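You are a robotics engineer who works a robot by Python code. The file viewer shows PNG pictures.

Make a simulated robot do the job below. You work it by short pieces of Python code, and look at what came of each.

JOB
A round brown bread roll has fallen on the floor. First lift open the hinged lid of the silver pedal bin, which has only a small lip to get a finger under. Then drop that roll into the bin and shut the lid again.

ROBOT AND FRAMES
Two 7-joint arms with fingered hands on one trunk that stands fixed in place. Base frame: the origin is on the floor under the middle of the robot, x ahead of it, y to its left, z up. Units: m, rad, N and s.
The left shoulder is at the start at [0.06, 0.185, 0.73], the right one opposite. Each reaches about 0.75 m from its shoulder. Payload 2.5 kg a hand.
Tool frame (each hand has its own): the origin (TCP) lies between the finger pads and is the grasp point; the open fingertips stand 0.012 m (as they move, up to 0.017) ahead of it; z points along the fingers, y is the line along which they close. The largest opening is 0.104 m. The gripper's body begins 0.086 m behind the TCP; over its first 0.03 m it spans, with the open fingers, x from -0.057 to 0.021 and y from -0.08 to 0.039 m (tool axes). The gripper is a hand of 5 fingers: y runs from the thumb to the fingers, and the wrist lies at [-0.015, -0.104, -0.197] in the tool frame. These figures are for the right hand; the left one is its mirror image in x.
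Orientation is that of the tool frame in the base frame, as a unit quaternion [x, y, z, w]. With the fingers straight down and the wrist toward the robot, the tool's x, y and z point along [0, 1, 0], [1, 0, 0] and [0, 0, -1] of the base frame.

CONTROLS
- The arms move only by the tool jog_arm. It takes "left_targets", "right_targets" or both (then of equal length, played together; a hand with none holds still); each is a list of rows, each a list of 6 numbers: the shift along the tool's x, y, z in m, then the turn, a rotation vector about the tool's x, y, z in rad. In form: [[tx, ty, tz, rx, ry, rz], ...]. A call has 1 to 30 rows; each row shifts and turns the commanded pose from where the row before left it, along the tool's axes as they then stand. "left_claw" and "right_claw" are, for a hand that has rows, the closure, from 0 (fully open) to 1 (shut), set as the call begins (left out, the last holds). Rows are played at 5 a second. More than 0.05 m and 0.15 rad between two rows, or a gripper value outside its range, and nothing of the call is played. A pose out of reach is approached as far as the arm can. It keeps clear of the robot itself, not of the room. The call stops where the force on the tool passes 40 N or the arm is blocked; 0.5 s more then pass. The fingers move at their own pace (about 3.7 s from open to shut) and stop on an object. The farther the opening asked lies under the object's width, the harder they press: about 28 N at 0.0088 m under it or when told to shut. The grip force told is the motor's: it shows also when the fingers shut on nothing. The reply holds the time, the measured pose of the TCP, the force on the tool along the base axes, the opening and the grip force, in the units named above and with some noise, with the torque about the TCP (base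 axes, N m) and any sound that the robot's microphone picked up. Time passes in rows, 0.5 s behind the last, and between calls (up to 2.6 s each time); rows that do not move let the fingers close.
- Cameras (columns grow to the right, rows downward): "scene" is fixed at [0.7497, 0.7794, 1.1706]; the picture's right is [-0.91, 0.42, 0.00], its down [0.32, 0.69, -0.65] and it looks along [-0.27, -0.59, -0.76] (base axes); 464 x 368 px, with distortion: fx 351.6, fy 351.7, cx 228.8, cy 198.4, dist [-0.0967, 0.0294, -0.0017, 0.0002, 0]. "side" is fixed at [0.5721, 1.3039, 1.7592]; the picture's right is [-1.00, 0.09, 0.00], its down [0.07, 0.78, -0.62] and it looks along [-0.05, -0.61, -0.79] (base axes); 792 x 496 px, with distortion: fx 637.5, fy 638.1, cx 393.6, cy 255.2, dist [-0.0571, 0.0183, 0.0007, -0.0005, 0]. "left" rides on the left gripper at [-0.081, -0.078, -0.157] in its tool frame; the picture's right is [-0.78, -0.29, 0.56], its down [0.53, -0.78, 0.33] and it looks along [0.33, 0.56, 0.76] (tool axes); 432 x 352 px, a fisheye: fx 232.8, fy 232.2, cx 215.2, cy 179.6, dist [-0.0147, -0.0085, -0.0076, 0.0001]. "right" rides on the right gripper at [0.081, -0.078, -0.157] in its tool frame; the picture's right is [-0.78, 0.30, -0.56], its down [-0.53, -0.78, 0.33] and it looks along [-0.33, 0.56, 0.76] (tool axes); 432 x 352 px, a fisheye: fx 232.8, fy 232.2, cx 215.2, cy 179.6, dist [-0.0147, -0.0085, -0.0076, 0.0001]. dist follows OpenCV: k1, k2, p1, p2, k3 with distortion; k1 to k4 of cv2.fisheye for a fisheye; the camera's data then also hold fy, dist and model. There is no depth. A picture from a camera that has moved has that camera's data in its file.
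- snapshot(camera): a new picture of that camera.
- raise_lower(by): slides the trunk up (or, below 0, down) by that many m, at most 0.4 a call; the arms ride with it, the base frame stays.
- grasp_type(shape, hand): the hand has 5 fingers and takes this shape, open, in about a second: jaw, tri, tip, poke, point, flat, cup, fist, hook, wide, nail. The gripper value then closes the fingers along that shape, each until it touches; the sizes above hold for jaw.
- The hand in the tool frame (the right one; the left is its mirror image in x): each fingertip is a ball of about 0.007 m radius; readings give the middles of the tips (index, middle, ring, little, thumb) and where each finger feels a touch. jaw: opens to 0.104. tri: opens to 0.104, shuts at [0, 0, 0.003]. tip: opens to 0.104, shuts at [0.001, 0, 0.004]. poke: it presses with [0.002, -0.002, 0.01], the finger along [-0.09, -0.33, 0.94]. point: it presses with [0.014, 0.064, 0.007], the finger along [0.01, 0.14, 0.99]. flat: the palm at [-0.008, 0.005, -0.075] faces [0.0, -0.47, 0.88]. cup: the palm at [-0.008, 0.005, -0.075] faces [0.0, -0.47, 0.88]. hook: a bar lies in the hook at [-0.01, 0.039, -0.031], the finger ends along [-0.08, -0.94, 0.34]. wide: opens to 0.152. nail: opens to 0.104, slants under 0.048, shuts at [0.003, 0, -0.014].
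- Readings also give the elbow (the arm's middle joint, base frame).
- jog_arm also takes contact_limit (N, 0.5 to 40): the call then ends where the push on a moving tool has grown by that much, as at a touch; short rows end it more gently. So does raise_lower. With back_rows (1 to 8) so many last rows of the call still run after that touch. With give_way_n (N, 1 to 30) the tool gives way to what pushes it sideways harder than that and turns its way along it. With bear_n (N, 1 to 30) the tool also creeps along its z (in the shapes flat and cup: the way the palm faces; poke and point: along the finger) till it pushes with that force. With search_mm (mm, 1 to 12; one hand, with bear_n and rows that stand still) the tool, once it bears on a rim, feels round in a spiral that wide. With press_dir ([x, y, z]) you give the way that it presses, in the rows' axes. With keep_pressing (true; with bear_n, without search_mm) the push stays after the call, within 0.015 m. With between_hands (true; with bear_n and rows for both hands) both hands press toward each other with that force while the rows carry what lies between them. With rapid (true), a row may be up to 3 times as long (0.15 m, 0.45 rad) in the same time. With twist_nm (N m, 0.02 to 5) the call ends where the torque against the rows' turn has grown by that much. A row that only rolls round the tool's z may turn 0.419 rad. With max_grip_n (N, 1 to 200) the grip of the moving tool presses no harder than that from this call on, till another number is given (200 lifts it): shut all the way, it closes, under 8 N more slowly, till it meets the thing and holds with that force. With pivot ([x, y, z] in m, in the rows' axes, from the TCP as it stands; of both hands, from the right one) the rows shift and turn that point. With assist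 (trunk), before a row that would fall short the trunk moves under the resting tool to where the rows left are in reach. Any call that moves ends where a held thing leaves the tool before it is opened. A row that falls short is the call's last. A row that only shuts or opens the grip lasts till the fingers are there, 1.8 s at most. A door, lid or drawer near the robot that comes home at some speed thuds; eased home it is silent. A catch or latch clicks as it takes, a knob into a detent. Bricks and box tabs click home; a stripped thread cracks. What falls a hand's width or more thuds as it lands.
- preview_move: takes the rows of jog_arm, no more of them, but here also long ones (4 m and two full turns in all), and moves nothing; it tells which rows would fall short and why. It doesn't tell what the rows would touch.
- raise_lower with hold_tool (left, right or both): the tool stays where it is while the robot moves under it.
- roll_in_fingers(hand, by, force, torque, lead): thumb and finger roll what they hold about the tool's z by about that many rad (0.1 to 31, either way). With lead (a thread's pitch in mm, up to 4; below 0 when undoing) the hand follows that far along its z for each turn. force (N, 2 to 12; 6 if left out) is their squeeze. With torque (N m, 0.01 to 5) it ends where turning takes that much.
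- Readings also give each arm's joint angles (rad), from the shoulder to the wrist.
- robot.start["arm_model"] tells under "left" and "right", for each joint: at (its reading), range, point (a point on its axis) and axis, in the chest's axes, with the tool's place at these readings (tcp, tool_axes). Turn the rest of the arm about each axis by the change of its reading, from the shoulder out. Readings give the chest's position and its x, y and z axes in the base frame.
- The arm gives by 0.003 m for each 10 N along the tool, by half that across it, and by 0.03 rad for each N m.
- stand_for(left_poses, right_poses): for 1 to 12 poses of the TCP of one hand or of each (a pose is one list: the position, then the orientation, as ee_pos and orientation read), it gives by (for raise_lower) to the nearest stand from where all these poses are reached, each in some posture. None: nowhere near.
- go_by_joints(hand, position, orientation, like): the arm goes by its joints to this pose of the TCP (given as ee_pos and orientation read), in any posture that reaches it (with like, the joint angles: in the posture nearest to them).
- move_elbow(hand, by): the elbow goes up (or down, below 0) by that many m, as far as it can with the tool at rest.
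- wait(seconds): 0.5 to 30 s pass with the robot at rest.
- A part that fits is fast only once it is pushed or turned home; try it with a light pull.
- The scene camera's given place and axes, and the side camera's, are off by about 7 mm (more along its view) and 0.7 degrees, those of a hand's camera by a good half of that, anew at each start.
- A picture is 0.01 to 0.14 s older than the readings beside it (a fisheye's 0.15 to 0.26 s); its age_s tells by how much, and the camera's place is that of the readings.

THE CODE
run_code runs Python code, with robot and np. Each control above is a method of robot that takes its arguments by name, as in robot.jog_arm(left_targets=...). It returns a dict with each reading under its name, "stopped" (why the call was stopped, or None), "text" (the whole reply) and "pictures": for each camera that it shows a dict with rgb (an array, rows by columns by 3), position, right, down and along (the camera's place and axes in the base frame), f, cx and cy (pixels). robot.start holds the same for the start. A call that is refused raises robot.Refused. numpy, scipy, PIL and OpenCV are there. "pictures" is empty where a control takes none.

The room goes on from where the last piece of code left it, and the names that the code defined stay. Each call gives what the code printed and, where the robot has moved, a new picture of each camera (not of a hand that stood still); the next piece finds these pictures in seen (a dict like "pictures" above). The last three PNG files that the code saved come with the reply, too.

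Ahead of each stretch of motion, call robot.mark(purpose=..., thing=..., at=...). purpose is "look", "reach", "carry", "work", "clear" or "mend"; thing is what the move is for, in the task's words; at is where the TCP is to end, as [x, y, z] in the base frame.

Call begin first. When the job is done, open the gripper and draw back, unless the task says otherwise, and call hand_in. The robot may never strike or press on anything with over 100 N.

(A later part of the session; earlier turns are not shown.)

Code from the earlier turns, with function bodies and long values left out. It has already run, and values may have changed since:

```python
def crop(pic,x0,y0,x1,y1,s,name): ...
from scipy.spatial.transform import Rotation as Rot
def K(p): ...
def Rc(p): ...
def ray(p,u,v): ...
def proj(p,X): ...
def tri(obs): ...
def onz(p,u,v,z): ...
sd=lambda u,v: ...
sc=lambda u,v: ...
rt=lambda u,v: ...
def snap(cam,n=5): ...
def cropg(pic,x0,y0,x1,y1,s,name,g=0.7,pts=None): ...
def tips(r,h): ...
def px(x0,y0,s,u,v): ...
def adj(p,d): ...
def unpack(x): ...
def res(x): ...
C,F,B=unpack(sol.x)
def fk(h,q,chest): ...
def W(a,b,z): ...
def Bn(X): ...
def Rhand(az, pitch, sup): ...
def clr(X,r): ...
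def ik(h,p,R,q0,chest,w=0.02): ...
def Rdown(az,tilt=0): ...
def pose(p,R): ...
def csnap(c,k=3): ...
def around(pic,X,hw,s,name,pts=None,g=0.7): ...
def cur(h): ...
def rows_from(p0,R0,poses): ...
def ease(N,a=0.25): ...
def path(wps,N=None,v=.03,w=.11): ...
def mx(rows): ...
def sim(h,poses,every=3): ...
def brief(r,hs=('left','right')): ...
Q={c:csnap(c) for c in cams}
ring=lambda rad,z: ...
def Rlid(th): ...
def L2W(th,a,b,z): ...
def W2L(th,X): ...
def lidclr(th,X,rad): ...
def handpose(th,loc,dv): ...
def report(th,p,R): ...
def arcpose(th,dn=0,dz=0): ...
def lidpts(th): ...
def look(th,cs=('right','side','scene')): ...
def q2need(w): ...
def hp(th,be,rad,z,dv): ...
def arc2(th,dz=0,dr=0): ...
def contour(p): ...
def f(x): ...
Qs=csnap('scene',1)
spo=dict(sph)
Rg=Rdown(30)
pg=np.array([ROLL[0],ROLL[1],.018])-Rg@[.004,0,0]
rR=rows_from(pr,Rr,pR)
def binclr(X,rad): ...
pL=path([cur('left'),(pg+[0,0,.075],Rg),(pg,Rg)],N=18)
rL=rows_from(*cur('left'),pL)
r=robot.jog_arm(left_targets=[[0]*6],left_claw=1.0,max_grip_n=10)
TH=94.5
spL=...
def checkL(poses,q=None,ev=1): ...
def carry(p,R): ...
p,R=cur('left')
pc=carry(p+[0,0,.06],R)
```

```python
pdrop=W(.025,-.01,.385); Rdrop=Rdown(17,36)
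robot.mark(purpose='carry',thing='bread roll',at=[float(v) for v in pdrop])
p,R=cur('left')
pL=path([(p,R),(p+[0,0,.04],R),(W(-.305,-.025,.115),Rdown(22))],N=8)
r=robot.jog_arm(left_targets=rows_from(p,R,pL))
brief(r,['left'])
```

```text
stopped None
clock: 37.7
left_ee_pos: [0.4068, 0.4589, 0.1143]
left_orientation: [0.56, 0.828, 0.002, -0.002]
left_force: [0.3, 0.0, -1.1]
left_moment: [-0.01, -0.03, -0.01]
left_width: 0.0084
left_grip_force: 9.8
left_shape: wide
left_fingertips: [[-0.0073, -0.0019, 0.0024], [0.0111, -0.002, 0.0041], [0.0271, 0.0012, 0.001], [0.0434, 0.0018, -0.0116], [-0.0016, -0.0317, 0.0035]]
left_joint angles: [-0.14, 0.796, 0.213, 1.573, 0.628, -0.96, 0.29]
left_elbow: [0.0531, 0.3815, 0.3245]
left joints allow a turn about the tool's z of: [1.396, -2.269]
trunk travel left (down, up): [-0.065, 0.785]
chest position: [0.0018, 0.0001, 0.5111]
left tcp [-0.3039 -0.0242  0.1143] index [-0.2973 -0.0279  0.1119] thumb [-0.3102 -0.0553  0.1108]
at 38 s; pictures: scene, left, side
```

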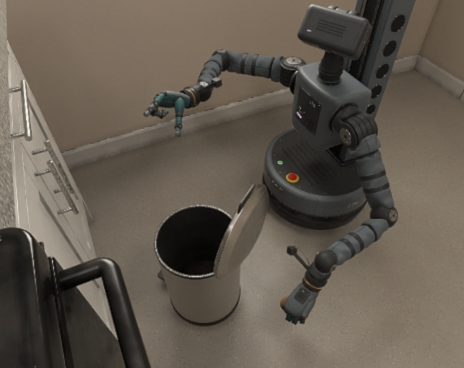

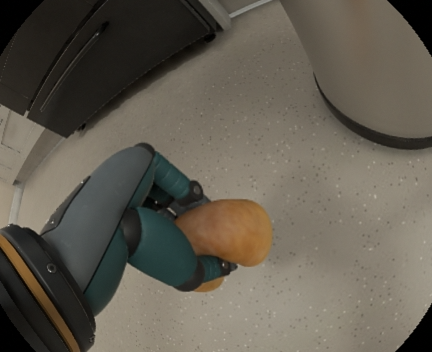

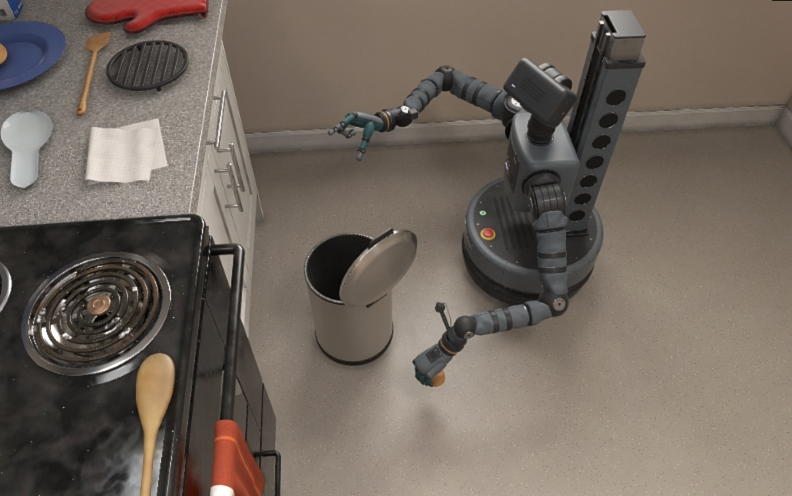

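```python
p,R=cur('left')
pc=path([(p,R),(W(-.27,-.105,.205),Rdown(-7,0)),(W(-.17,-.208,.32),Rdown(-40,5)),(W(-.05,-.198,.41),Rdown(-30,15)),(W(.015,-.095,.43),Rdown(0,30)),(pdrop,Rdrop)],N=30)
rL=rows_from(p,R,pc); print(mx(rL)); checkL(pc,ev=3)
pv=robot.preview_move(left_targets=rL)['text']; print(pv)
if pv.startswith('every row'):
    r=robot.jog_arm(left_targets=rL,max_grip_n=6)
    brief(r,['left']); look(94.5,('scene','side'))
```

```text
(30, np.float64(0.034), np.float64(0.116))
0 [-0.14  0.8   0.21  1.56  0.64 -0.95  0.27] 0.0 [-0.303 -0.026  0.116] lid 0.131 arm 0.169/0.059 bin 0.123 cam [0.36 0.35 0.27]
3 [-0.25  0.85  0.27  1.69  0.76 -0.97  0.19] 0.0 [-0.296 -0.045  0.139] lid 0.131 arm 0.170/0.058 bin 0.137 cam [0.34 0.34 0.3 ]
6 [-0.43  0.93  0.45  1.9   1.01 -1.05 -0.01] 0.0 [-0.279 -0.088  0.187] lid 0.132 arm 0.169/0.063 bin 0.123 cam [0.29 0.32 0.34]
9 [-0.54  0.94  0.65  2.16  1.24 -1.2  -0.17] 0.0 [-0.242 -0.149  0.247] lid 0.098 arm 0.164/0.085 bin 0.115 cam [0.24 0.29 0.4 ]
12 [-0.44  1.09  0.64  2.32  1.46 -1.25 -0.17] 0.0 [-0.185 -0.201  0.307] lid 0.051 arm 0.141/0.106 bin 0.092 cam [0.21 0.25 0.46]
15 [-0.32  1.57  0.47  2.4   1.47 -0.88  0.29] 0.0 [-0.109 -0.216  0.368] lid 0.036 arm 0.121/0.116 bin 0.085 cam [0.24 0.18 0.51]
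18 [-0.52  2.    0.67  2.31  1.23 -0.64  0.88] 0.0 [-0.038 -0.19   0.418] lid 0.049 arm 0.107/0.102 bin 0.062 cam [0.29 0.13 0.55]
21 [-0.75  2.21  0.85  2.2   0.77 -0.86  1.51] 0.0 [ 0.004 -0.131  0.437] lid 0.055 arm 0.099/0.086 bin 0.040 cam [0.35 0.09 0.54]
24 [-0.98  2.37  0.88  2.01  0.5  -1.07  1.82] 0.0 [ 0.021 -0.061  0.415] lid 0.051 arm 0.065/0.055 bin 0.023 cam [0.43 0.08 0.51]
27 [-1.12  2.47  0.88  1.84  0.42 -1.15  1.94] 0.0 [ 0.024 -0.019  0.391] lid 0.054 arm 0.041/0.032 bin 0.034 cam [0.48 0.08 0.47]
29 [-1.13  2.5   0.86  1.79  0.41 -1.16  1.98] 0.0 [ 0.025 -0.01   0.385] lid 0.056 arm 0.036/0.028 bin 0.038 cam [0.49 0.08 0.47]
every row is in reach
left fingertips at the last pose, as now bent (base frame): [[0.615, 0.196, 0.382], [0.613, 0.214, 0.381], [0.608, 0.23, 0.385], [0.597, 0.243, 0.396], [0.592, 0.195, 0.364]]
stopped None
clock: 44.2
left_ee_pos: [0.6139, 0.2024, 0.3854]
left_orientation: [0.565, 0.766, 0.248, 0.181]
left_force: [-0.9, 0.0, -0.2]
left_moment: [-0.02, 0.01, 0.01]
left_width: 0.0079
left_grip_force: 6.3
left_shape: wide
left_fingertips: [[-0.0064, -0.0027, 0.0026], [0.011, -0.0023, 0.0035], [0.0271, 0.0012, 0.001], [0.0434, 0.0018, -0.0116], [-0.0014, -0.0351, 0.0029]]
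left_joint angles: [-1.086, 2.522, 0.813, 1.796, 0.44, -1.145, 2.002]
left_elbow: [0.2674, 0.3277, 0.6033]
left joints allow a turn about the tool's z of: [2.094, -0.175]
trunk travel left (down, up): [-0.065, 0.785]
chest position: [0.0019, -0.0004, 0.5106]
left tcp [ 0.0254 -0.0087  0.3854] index [ 0.0313 -0.0114  0.3817] thumb [ 0.018  -0.0345  0.3625]
a.png 108 148 5
b.png 257 178 5
at 44 s; pictures: scene, left, side, a.png, b.png
```

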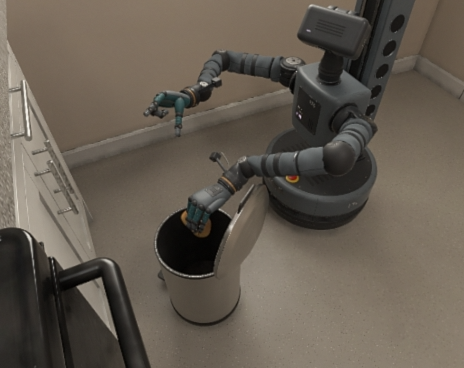

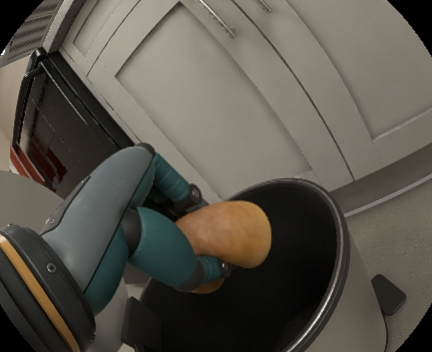

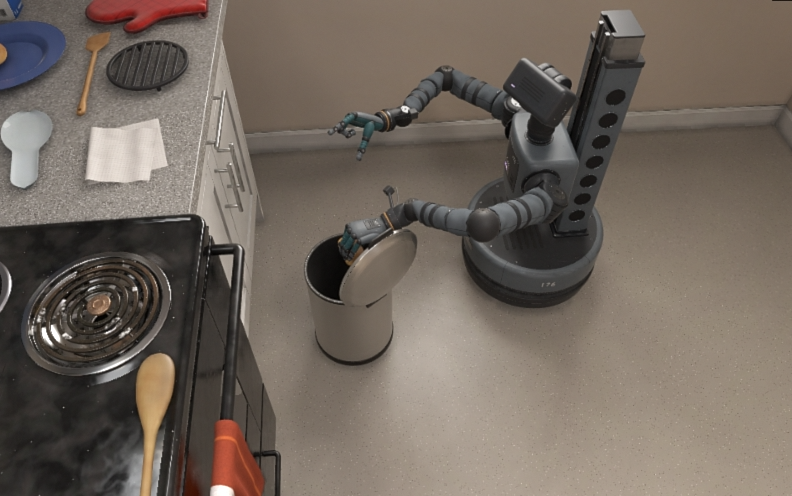

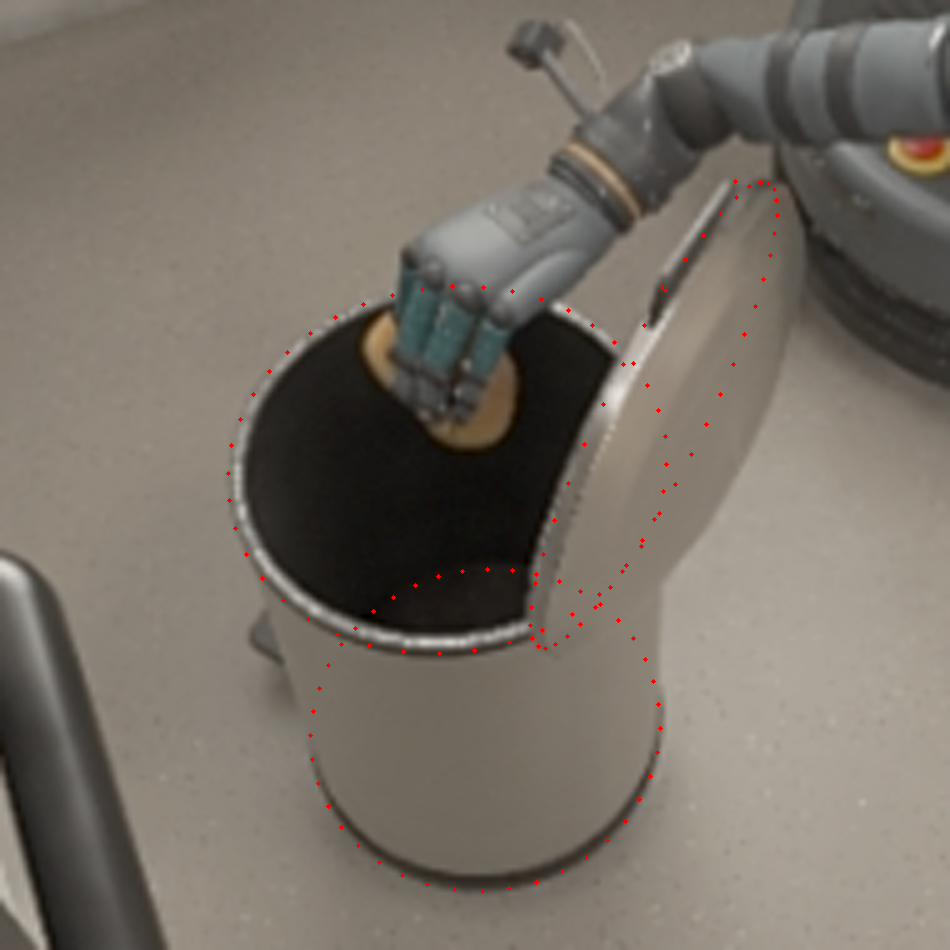

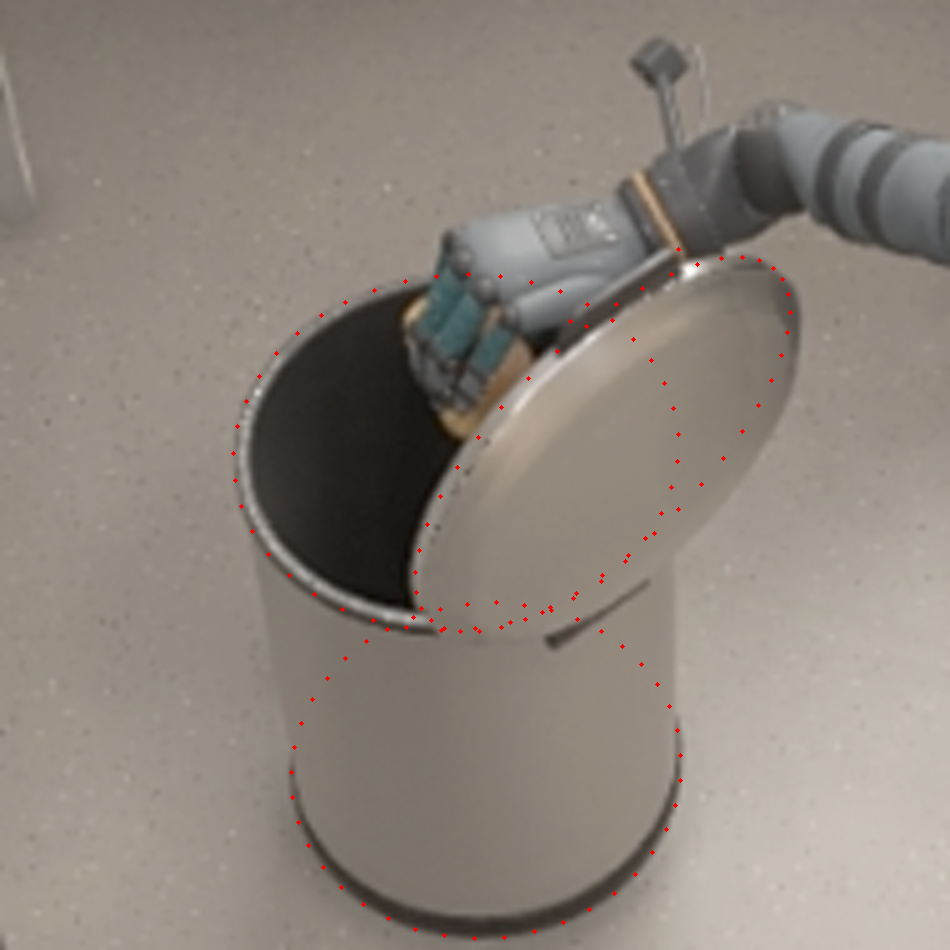

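```python
p,R=cur('left'); pe=p+[0,0,-.018]
robot.mark(purpose='clear',thing='bread roll',at=[float(v) for v in pe])
rL=rows_from(p,R,path([(p,R),(pe,R)],N=3))+[[0.]*6]*13
r=robot.jog_arm(left_targets=rL,left_claw=0.2)
brief(r,['left'])
Q['left']=csnap('left'); _=around(Q['left'],W(0,0,.05),100,4,'a.png',g=.45)
Q['scene']=csnap('scene'); _=around(Q['scene'],W(0,0,.3),70,6,'b.png',g=.45)
```

```text
stopped None
clock: 47.8
left_ee_pos: [0.615, 0.202, 0.3684]
left_orientation: [0.565, 0.766, 0.248, 0.181]
left_force: [0.0, -0.3, 0.3]
left_mean force: [0.11, -0.19, 0.03]
left_moment: [-0.04, -0.02, -0.01]
left_width: 0.1163
left_grip_force: 0.1
left_shape: wide
left_fingertips: [[-0.0067, 0.0642, -0.0003], [0.0111, 0.0669, -0.0012], [0.0277, 0.0682, -0.005], [0.0429, 0.0653, -0.0249], [0.0, -0.0677, -0.0026]]
left_joint angles: [-1.133, 2.531, 0.805, 1.785, 0.394, -1.152, 2.042]
left_elbow: [0.2764, 0.3261, 0.5952]
left joints allow a turn about the tool's z of: [2.094, 0.0]
trunk travel left (down, up): [-0.065, 0.785]
chest position: [0.0019, -0.0004, 0.5106]
heard: thud
left tcp [ 0.0264 -0.008   0.3684] index [0.0497 0.0388 0.4061] thumb [ 0.0079 -0.0614  0.331 ]
a.png 219 152 4
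b.png 128 176 6
at 48 s; pictures: scene, left, side, a.png, b.png
```

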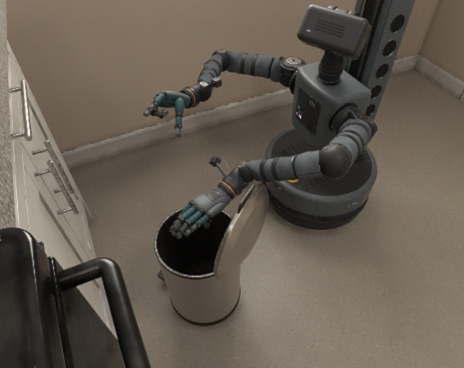

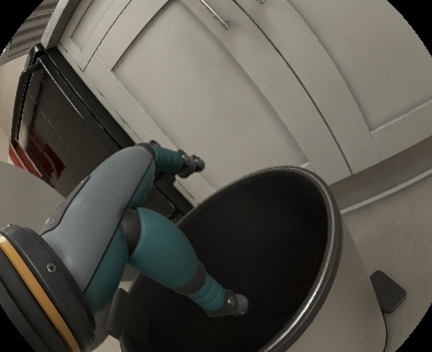

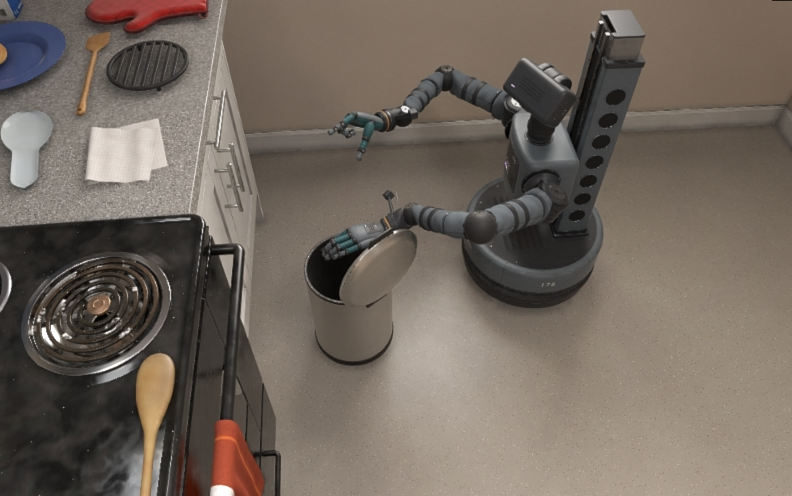

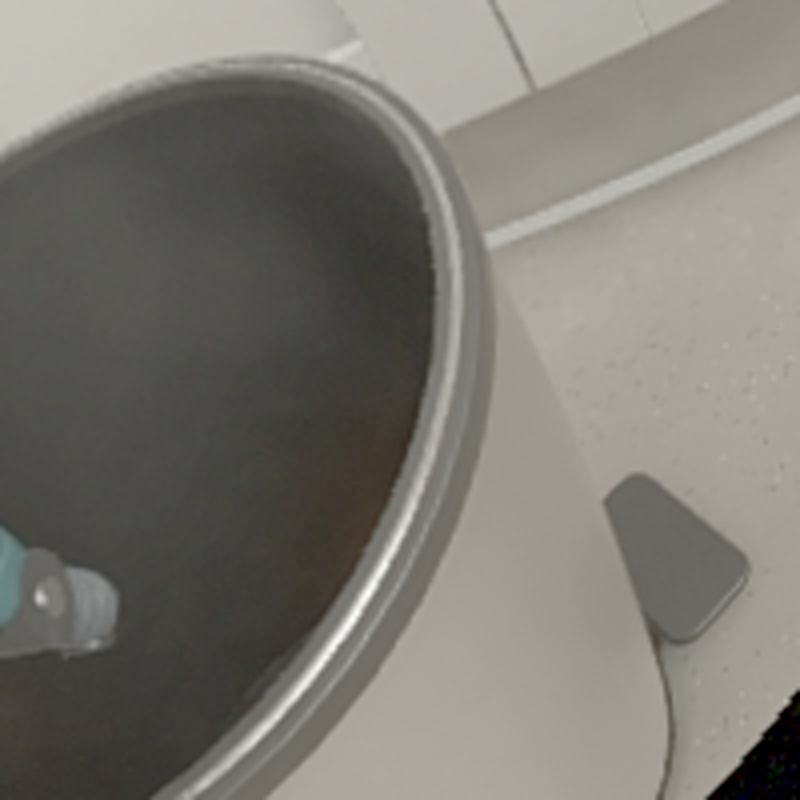

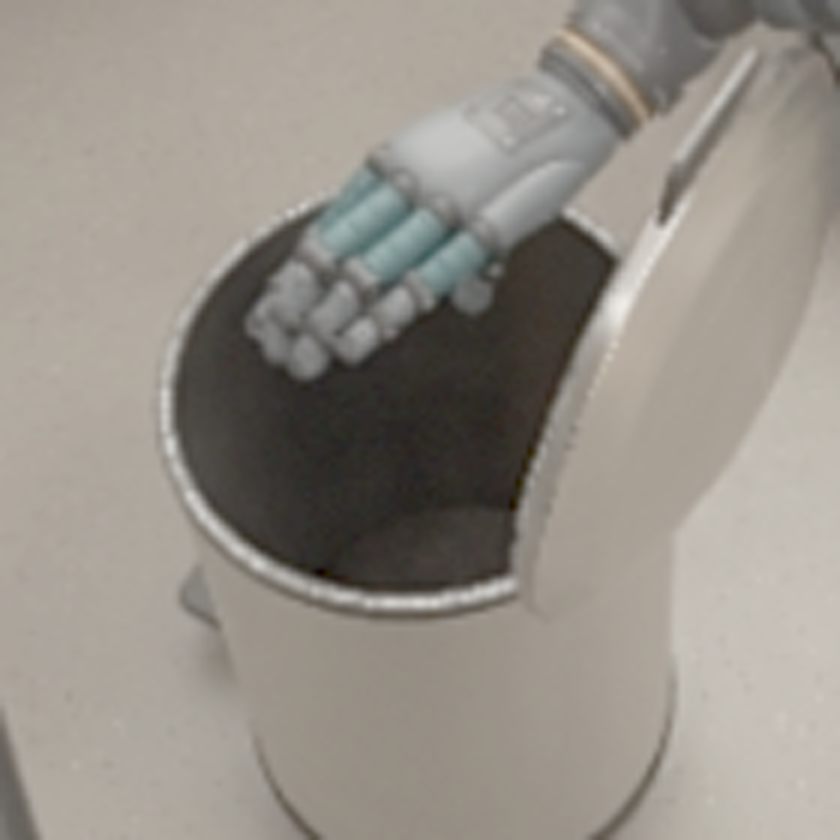

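```python
spL={'f1':(-.006,.066,0,.01),'f2':(.012,.068,-.015,.014),'f3':(.03,.068,-.015,.014),'f4':(.044,.066,-.025,.012),'mcp':(.046,.025,-.083,.014),'mcp1':(-.01,.03,-.078,.014),'thumb':(0,-.068,-.002,.012),'th2':(0,-.05,-.045,.014),'palm':(.015,-.02,-.11,.045),'fl':(.015,-.07,-.152,.042),'wr':(.015,-.104,-.197,.045),'cam':(-.081,-.078,-.157,.025)}
p,R=cur('left'); pend=W(-.38,-.12,.27)
pc=path([(p,R),(W(.025,-.035,.415),Rdown(12,33)),(W(.012,-.11,.445),Rdown(-3,28)),(W(-.05,-.205,.415),Rdown(-32,14)),(W(-.17,-.225,.32),Rdown(-42,0)),(W(-.29,-.185,.275),Rdown(-12,-3)),(pend,Rdown(25,0))],N=30)
rL=rows_from(p,R,pc); print(mx(rL)); checkL(pc,ev=1)
print(robot.preview_move(left_targets=rL)['text'])
```

```text
(30, np.float64(0.035), np.float64(0.122))
0 [-1.13  2.53  0.8   1.78  0.41 -1.14  2.04] 0.0 [ 0.026 -0.009  0.371] lid 0.057 arm 0.035/0.026 bin 0.042 cam [0.49 0.08 0.45]
1 [-1.1   2.52  0.8   1.79  0.43 -1.12  2.02] 0.0 [ 0.026 -0.012  0.379] lid 0.056 arm 0.037/0.027 bin 0.039 cam [0.49 0.08 0.46]
2 [-1.06  2.51  0.81  1.82  0.46 -1.1   1.98] 0.0 [ 0.026 -0.018  0.39 ] lid 0.055 arm 0.041/0.030 bin 0.035 cam [0.48 0.08 0.47]
3 [-1.01  2.48  0.81  1.86  0.5  -1.08  1.93] 0.0 [ 0.026 -0.026  0.404] lid 0.054 arm 0.049/0.034 bin 0.032 cam [0.47 0.08 0.49]
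4 [-0.95  2.45  0.82  1.91  0.56 -1.05  1.87] 0.0 [ 0.025 -0.039  0.419] lid 0.054 arm 0.059/0.042 bin 0.033 cam [0.46 0.08 0.51]
5 [-0.87  2.4   0.81  1.99  0.61 -0.99  1.8 ] 0.0 [ 0.022 -0.061  0.432] lid 0.054 arm 0.070/0.053 bin 0.039 cam [0.43 0.08 0.53]
6 [-0.78  2.34  0.81  2.08  0.68 -0.93  1.71] 0.0 [ 0.017 -0.09   0.442] lid 0.059 arm 0.087/0.067 bin 0.053 cam [0.4  0.08 0.54]
7 [-0.7   2.27  0.79  2.17  0.77 -0.86  1.6 ] 0.0 [ 0.009 -0.121  0.446] lid 0.058 arm 0.101/0.082 bin 0.072 cam [0.37 0.08 0.55]
8 [-0.61  2.22  0.76  2.23  0.89 -0.78  1.44] 0.0 [-0.001 -0.148  0.446] lid 0.060 arm 0.111/0.091 bin 0.091 cam [0.34 0.09 0.56]
9 [-0.53  2.16  0.71  2.27  1.04 -0.7   1.24] 0.0 [-0.013 -0.17   0.441] lid 0.060 arm 0.115/0.097 bin 0.106 cam [0.31 0.1  0.56]
10 [-0.47  2.08  0.66  2.29  1.22 -0.64  0.99] 0.0 [-0.028 -0.188  0.432] lid 0.058 arm 0.114/0.102 bin 0.103 cam [0.29 0.11 0.56]
11 [-0.44  1.99  0.62  2.31  1.42 -0.63  0.69] 0.0 [-0.046 -0.202  0.418] lid 0.053 arm 0.110/0.102 bin 0.092 cam [0.27 0.13 0.55]
12 [-0.41  1.89  0.58  2.34  1.5  -0.68  0.52] 0.0 [-0.067 -0.213  0.4  ] lid 0.051 arm 0.112/0.107 bin 0.077 cam [0.26 0.15 0.54]
13 [-0.38  1.77  0.53  2.38  1.53 -0.78  0.38] 0.0 [-0.091 -0.221  0.38 ] lid 0.050 arm 0.115/0.112 bin 0.065 cam [0.24 0.16 0.52]
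14 [-0.38  1.6   0.52  2.4   1.54 -0.92  0.22] 0.0 [-0.117 -0.226  0.358] lid 0.045 arm 0.118/0.115 bin 0.058 cam [0.23 0.18 0.51]
15 [-0.42  1.43  0.57  2.39  1.55 -1.07  0.06] 0.0 [-0.145 -0.227  0.336] lid 0.047 arm 0.123/0.116 bin 0.059 cam [0.22 0.2  0.49]
16 [-0.49  1.28  0.64  2.37  1.54 -1.21 -0.08] 0.0 [-0.175 -0.224  0.317] lid 0.054 arm 0.131/0.113 bin 0.068 cam [0.21 0.23 0.47]
17 [-0.58  1.11  0.76  2.39  1.45 -1.3  -0.09] 0.0 [-0.204 -0.218  0.302] lid 0.072 arm 0.153/0.115 bin 0.083 cam [0.2  0.24 0.46]
18 [-0.65  0.99  0.85  2.38  1.39 -1.35 -0.1 ] 0.0 [-0.233 -0.209  0.29 ] lid 0.093 arm 0.172/0.109 bin 0.101 cam [0.2  0.25 0.45]
19 [-0.69  0.91  0.91  2.36  1.34 -1.38 -0.1 ] 0.0 [-0.261 -0.199  0.282] lid 0.115 arm 0.189/0.100 bin 0.120 cam [0.2  0.27 0.44]
20 [-0.72  0.86  0.96  2.32  1.29 -1.39 -0.08] 0.0 [-0.286 -0.187  0.276] lid 0.130 arm 0.202/0.088 bin 0.137 cam [0.2  0.29 0.44]
21 [-0.73  0.82  1.    2.29  1.24 -1.39 -0.05] 0.0 [-0.309 -0.175  0.272] lid 0.142 arm 0.215/0.080 bin 0.155 cam [0.2  0.3  0.43]
22 [-0.73  0.79  1.02  2.26  1.19 -1.39 -0.  ] 0.0 [-0.328 -0.162  0.27 ] lid 0.155 arm 0.225/0.072 bin 0.171 cam [0.21 0.31 0.43]
23 [-0.73  0.77  1.03  2.23  1.13 -1.38  0.06] 0.0 [-0.343 -0.152  0.269] lid 0.168 arm 0.231/0.067 bin 0.185 cam [0.22 0.32 0.43]
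24 [-0.72  0.77  1.04  2.21  1.08 -1.38  0.12] 0.0 [-0.354 -0.142  0.269] lid 0.178 arm 0.234/0.065 bin 0.198 cam [0.23 0.33 0.43]
25 [-0.71  0.77  1.04  2.2   1.04 -1.38  0.17] 0.0 [-0.364 -0.134  0.269] lid 0.178 arm 0.235/0.064 bin 0.209 cam [0.23 0.34 0.43]
26 [-0.7   0.77  1.04  2.18  1.   -1.39  0.22] 0.0 [-0.371 -0.128  0.269] lid 0.174 arm 0.236/0.064 bin 0.218 cam [0.24 0.35 0.43]
27 [-0.69  0.78  1.04  2.17  0.98 -1.39  0.25] 0.0 [-0.376 -0.124  0.27 ] lid 0.171 arm 0.236/0.063 bin 0.225 cam [0.24 0.35 0.43]
28 [-0.69  0.78  1.03  2.16  0.96 -1.39  0.27] 0.0 [-0.379 -0.121  0.27 ] lid 0.169 arm 0.236/0.063 bin 0.229 cam [0.25 0.36 0.43]
29 [-0.69  0.78  1.03  2.16  0.96 -1.39  0.28] 0.0 [-0.38 -0.12  0.27] lid 0.169 arm 0.236/0.063 bin 0.231 cam [0.25 0.36 0.43]
every row is in reach
left fingertips at the last pose, as now bent (base frame): [[0.345, 0.487, 0.267], [0.341, 0.503, 0.268], [0.335, 0.519, 0.272], [0.325, 0.531, 0.292], [0.223, 0.436, 0.27]]
at 48 s; pictures: scene, side
```

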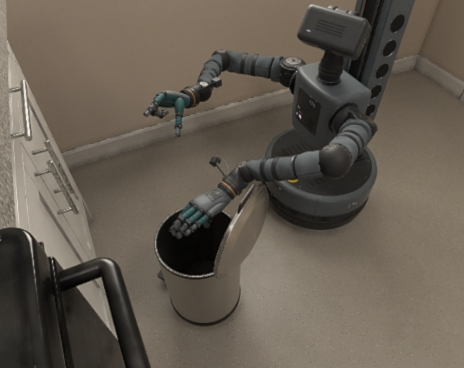

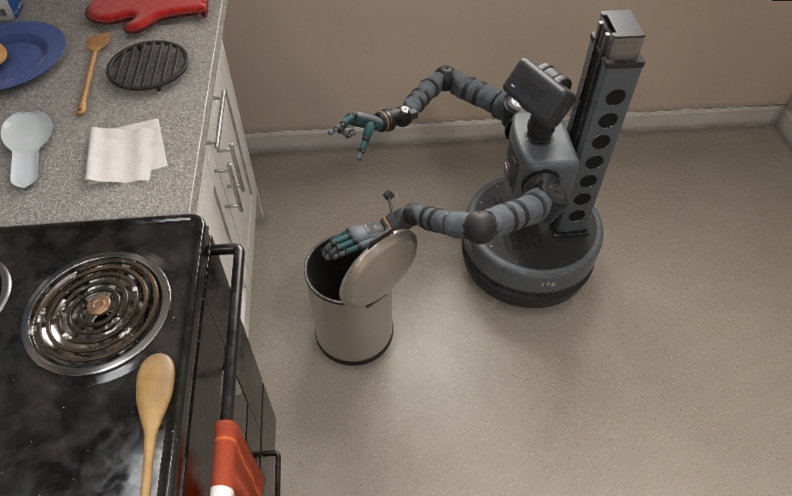

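```python
robot.mark(purpose='clear',thing='pedal bin',at=[float(v) for v in pend])
r=robot.jog_arm(left_targets=rL)
brief(r,['left'])
Qa=csnap('scene',2)
u,v=proj(Qa,L2W(94.5,.135,0,.352))[0].astype(int)
g=lambda p:p['rgb'][v-14:v+14,u+1:u+28].astype(float).mean(2).ravel()
cc=np.corrcoef(g(Qa),g(Qs))[0,1]; print('lid same',cc)
pr,Rr=cur('right'); pe,Re=arc2(93)
pR=path([(pr,Rr),(W(-.03,-.18,.565),Re),(W(-.138,-.15,.56),Re),(pe,Re)],N=20); rR=rows_from(pr,Rr,pR)
print([round(min(float(lidclr(94.5,p+R@v[:3],v[3])) for v in spo.values()),3) for p,R in pR])
pv=robot.preview_move(right_targets=rR)['text']; print(pv)
if r['stopped'] is None and cc>.9 and pv.startswith('every row'):
    robot.mark(purpose='reach',thing='lid of the pedal bin',at=[float(v) for v in pe])
    r=robot.jog_arm(right_targets=rR)
    brief(r,['right']); look(94.5,('right','scene'))
```

```text
stopped None
clock: 54.3
left_ee_pos: [0.2848, 0.4646, 0.2668]
left_orientation: [0.537, 0.844, -0.001, 0.001]
left_force: [0.3, -0.1, 0.0]
left_moment: [-0.01, -0.01, 0.01]
left_width: 0.1163
left_grip_force: 0.0
left_shape: wide
left_fingertips: [[-0.0067, 0.0642, -0.0003], [0.0107, 0.0679, -0.0011], [0.0277, 0.0682, -0.005], [0.0429, 0.0653, -0.0249], [0.0, -0.0677, -0.0026]]
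left_joint angles: [-0.586, 0.731, 1.021, 2.164, 0.925, -1.464, 0.227]
left_elbow: [-0.0361, 0.3781, 0.3453]
left joints allow a turn about the tool's z of: [3.316, -3.142]
trunk travel left (down, up): [-0.065, 0.785]
chest position: [0.0016, -0.0004, 0.5092]
left tcp [-0.3805 -0.1193  0.2668] index [-0.3616 -0.0576  0.2671] thumb [-0.3936 -0.1857  0.2694]
lid same 0.933658247116229
[0.3, 0.293, 0.28, 0.263, 0.242, 0.219, 0.196, 0.173, 0.149, 0.127, 0.105, 0.086, 0.072, 0.063, 0.053, 0.041, 0.026, 0.017, 0.011, 0.007]
every row is in reach
right fingertips at the last pose, as now bent (base frame): [[0.48, 0.284, 0.571], [0.418, 0.251, 0.538], [0.42, 0.236, 0.528], [0.421, 0.225, 0.522], [0.408, 0.306, 0.492]]
stopped None
clock: 58.8
right_ee_pos: [0.4422, 0.2924, 0.533]
right_orientation: [0.494, 0.629, 0.599, -0.023]
right_force: [-0.3, -1.2, 0.3]
right_moment: [0.02, 0.0, 0.01]
right_width: 0.0939
right_grip_force: 0.1
right_shape: tip
right_fingertips: [[0.0001, 0.0546, 0.0041], [-0.0092, -0.004, -0.0474], [-0.0252, -0.007, -0.0547], [-0.0362, -0.0082, -0.0607], [0.0007, -0.0548, 0.0021]]
right_joint angles: [1.592, -0.243, -1.611, 1.593, -0.22, -1.319, 2.368]
right_elbow: [0.3177, -0.1004, 0.5141]
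right joints allow a turn about the tool's z of: [0.349, -2.269]
trunk travel left (down, up): [-0.065, 0.785]
chest position: [0.0019, 0.0016, 0.5093]
right tcp [-0.1486 -0.094   0.533 ] index [-0.1198 -0.0684  0.5719] thumb [-0.18   -0.1142  0.4928]
a.png 87 63 5
b.png 108 148 5
at 59 s; pictures: scene, right, left, side, a.png, b.png
```

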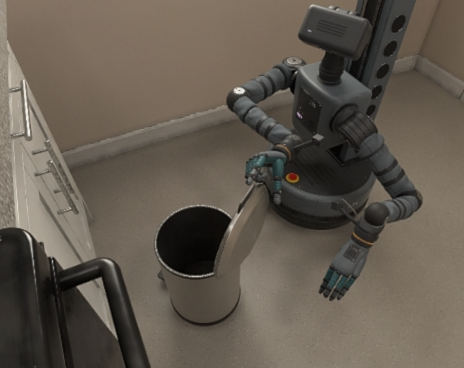

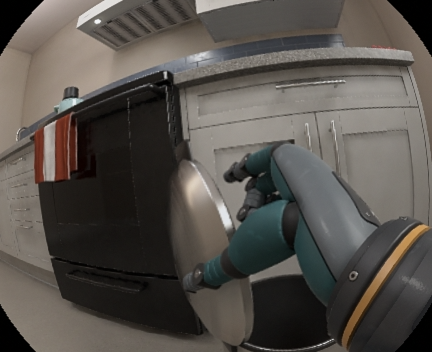

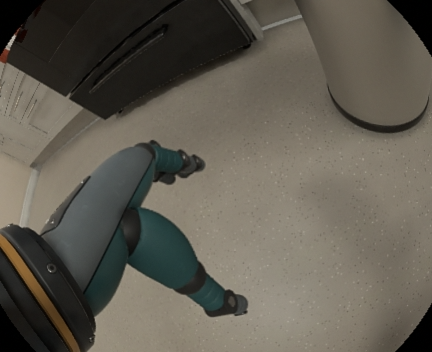

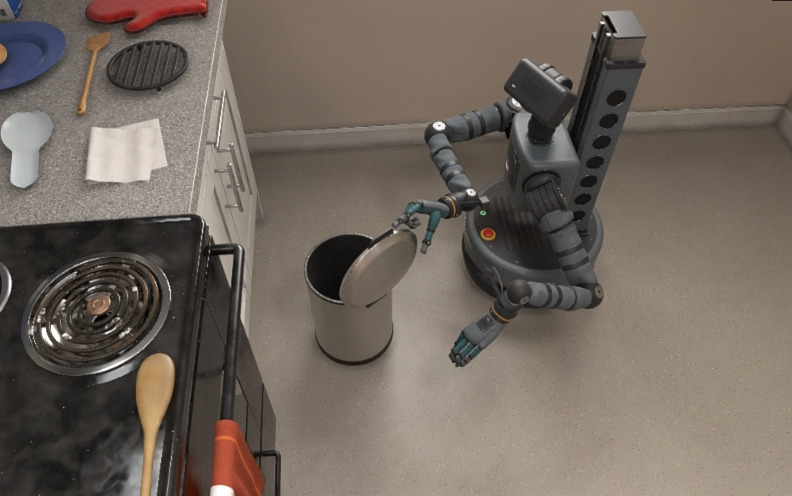

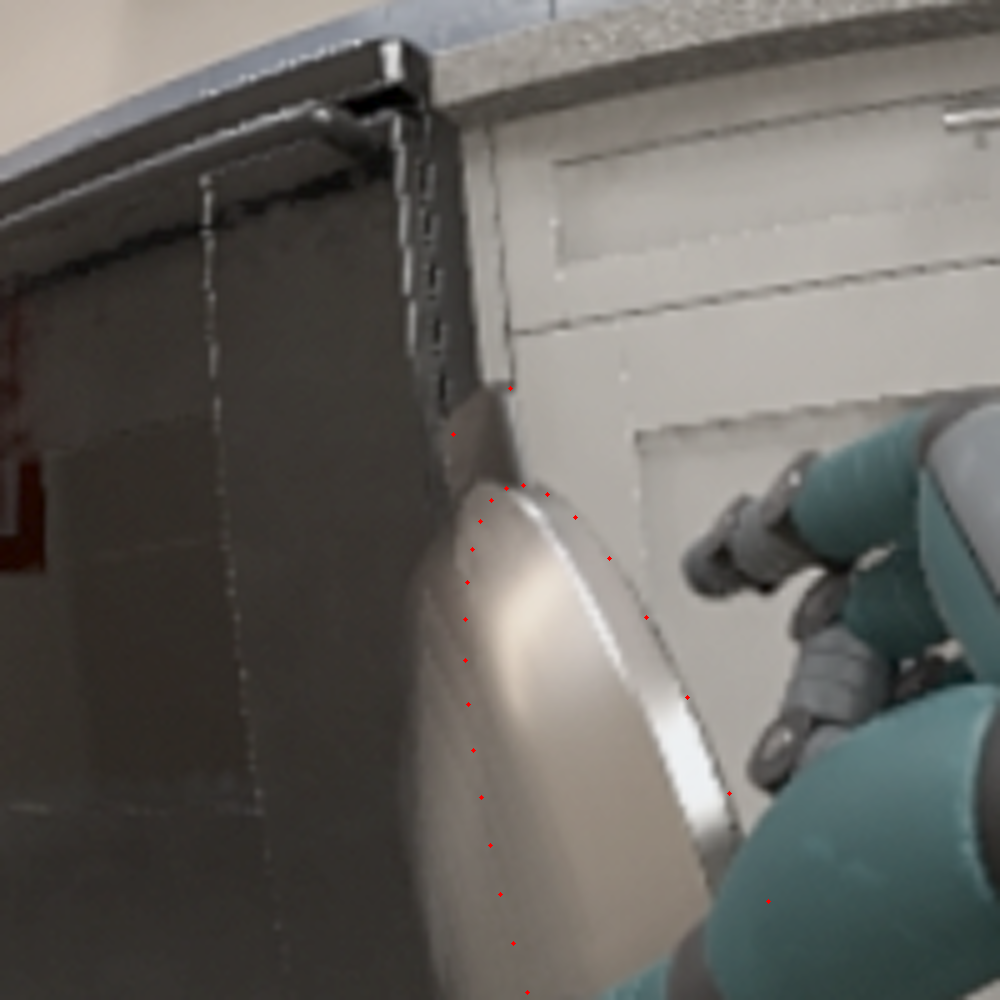

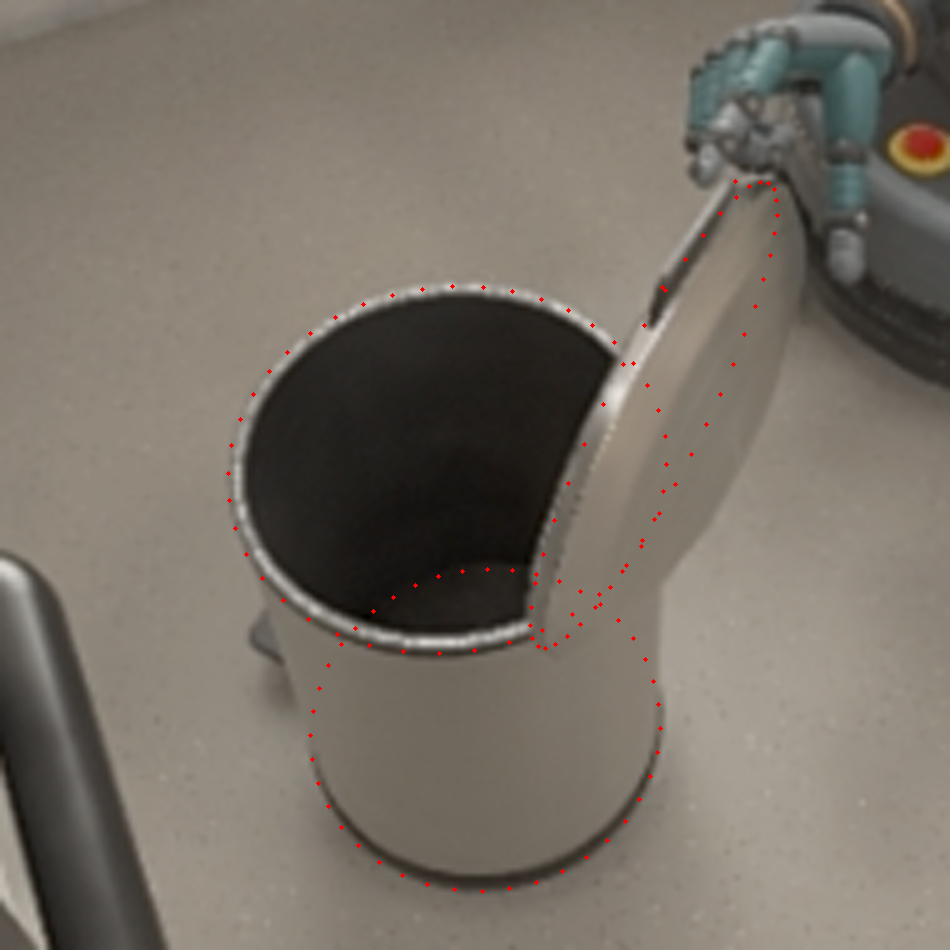

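```python
angs=np.r_[93,93,93,93-68*ease(27,.2)]
pR=[arc2(a) for a in angs]; rR=rows_from(*cur('right'),pR); print(mx(rR))
pv=robot.preview_move(right_targets=rR)['text']; print(pv)
if pv.startswith('every row'):
    robot.mark(purpose='work',thing='lid of the pedal bin',at=[float(v) for v in pR[-1][0]])
    r=robot.jog_arm(right_targets=rR,right_claw=0.42)
    brief(r,['right']); look(25,('right','side'))
```

```text
(30, np.float64(0.013), np.float64(0.075))
every row is in reach
right fingertips at the last pose, as now bent (base frame): [[0.666, 0.132, 0.438], [0.605, 0.095, 0.469], [0.593, 0.086, 0.459], [0.586, 0.079, 0.451], [0.573, 0.157, 0.489]]
stopped None
clock: 65.3
right_ee_pos: [0.6195, 0.1395, 0.4634]
right_orientation: [0.703, 0.351, 0.354, -0.507]
right_force: [0.4, -0.9, -0.2]
right_moment: [0.0, -0.01, -0.06]
right_width: 0.0614
right_grip_force: 0.1
right_shape: tip
right_fingertips: [[0.0007, 0.038, 0.0036], [-0.0092, -0.004, -0.0474], [-0.0252, -0.007, -0.0547], [-0.0362, -0.0082, -0.0607], [0.0001, -0.0379, 0.0028]]
right_touch: [[0.0012, 0.0328, 0.005], -, -, -, -]
right_joint angles: [1.473, 0.182, -1.244, 1.154, 1.157, -0.737, 2.049]
right_elbow: [0.3313, -0.2129, 0.4895]
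right joints allow a turn about the tool's z of: [0.698, -1.571]
trunk travel left (down, up): [-0.065, 0.785]
chest position: [0.0012, 0.0009, 0.5114]
right tcp [ 0.0795 -0.0413  0.4634] index [ 0.1036 -0.0178  0.4455] thumb [ 0.0512 -0.0601  0.4804]
a.png 107 83 5
b.png 257 178 5
at 65 s; pictures: scene, right, side, a.png, b.png
```

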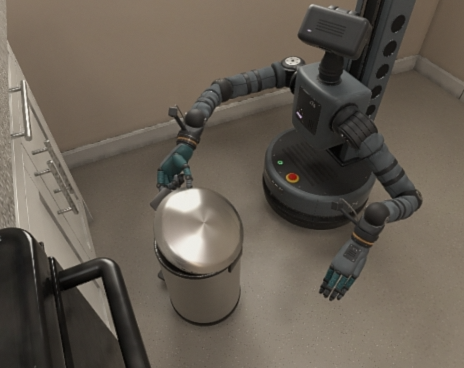

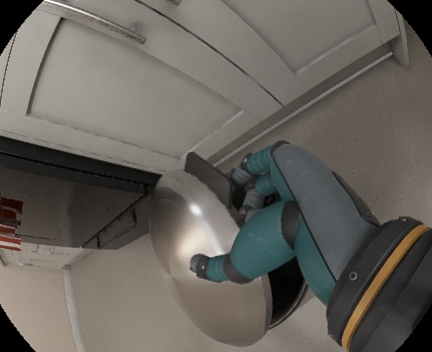

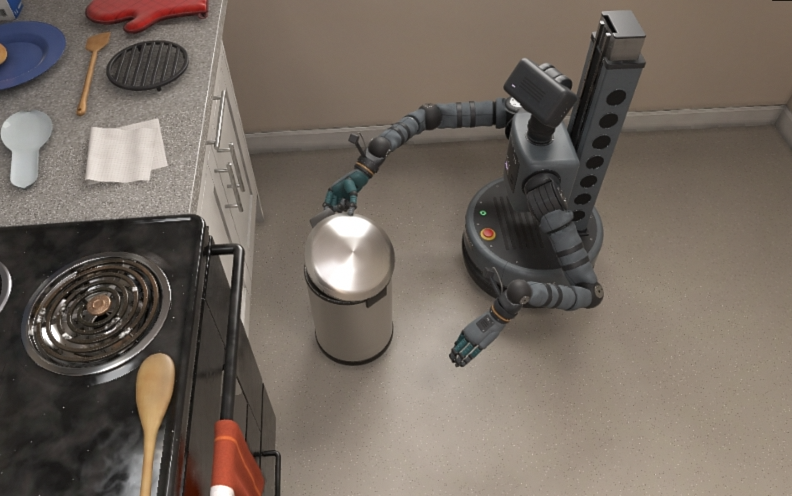

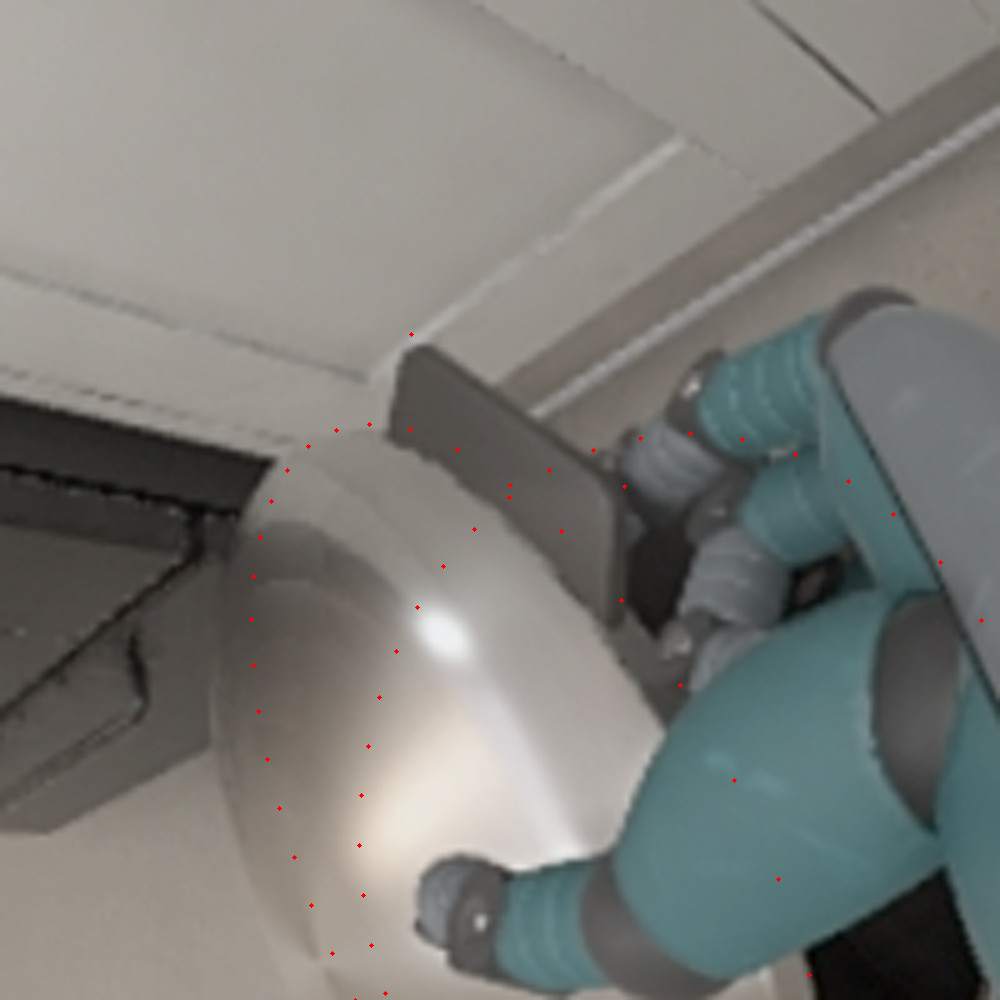

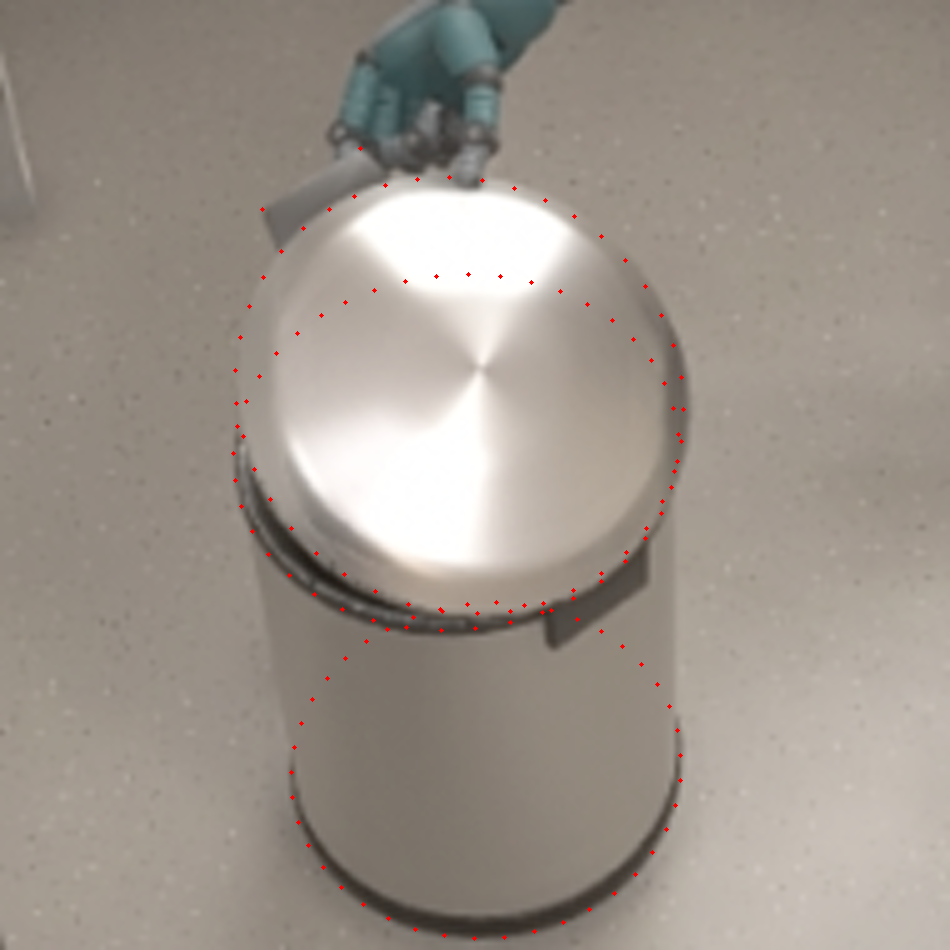

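```python
angs=[23.5,21,18,15,12,9,6.5,4.5,3,1.8,.8,0]
pR=[arcpose(a,dn=np.interp(a,[0,6,25],[.0015,.003,0])) for a in angs]
pR+=[(pR[-1][0]+[0,0,-d],pR[-1][1]) for d in (.004,.008)]
rR=rows_from(*cur('right'),pR); print(mx(rR))
pv=robot.preview_move(right_targets=rR)['text']; print(pv)
if pv.startswith('every row'):
    robot.mark(purpose='work',thing='lid of the pedal bin',at=[float(v) for v in pR[-1][0]])
    r=robot.jog_arm(right_targets=rR)
    brief(r,['right']); look(0,('right','side'))
```

```text
(14, np.float64(0.013), np.float64(0.053))
every row is in reach
right fingertips at the last pose, as now bent (base frame): [[0.672, 0.111, 0.336], [0.628, 0.064, 0.355], [0.614, 0.059, 0.345], [0.605, 0.055, 0.338], [0.619, 0.113, 0.39]]
stopped None
clock: 68.6
right_ee_pos: [0.645, 0.1094, 0.364]
right_orientation: [-0.64, -0.2, -0.33, 0.664]
right_force: [-0.1, -0.8, 0.0]
right_moment: [-0.01, 0.02, -0.04]
right_width: 0.0604
right_grip_force: 0.2
right_shape: tip
right_fingertips: [[0.0, 0.0375, 0.0046], [-0.0092, -0.004, -0.0474], [-0.0252, -0.007, -0.0547], [-0.0362, -0.0082, -0.0607], [0.0001, -0.0379, 0.0028]]
right_joint angles: [1.136, 0.148, -1.025, 0.878, 1.635, -0.546, 1.562]
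right_elbow: [0.3089, -0.206, 0.4096]
right joints allow a turn about the tool's z of: [0.524, -0.349]
trunk travel left (down, up): [-0.065, 0.785]
chest position: [0.0011, 0.0008, 0.5117]
right tcp [ 0.1188 -0.0386  0.364 ] index [ 0.1322 -0.0151  0.3375] thumb [ 0.1002 -0.0569  0.3916]
a.png 102 95 5
b.png 257 178 5
at 69 s; pictures: scene, right, side, a.png, b.png
```

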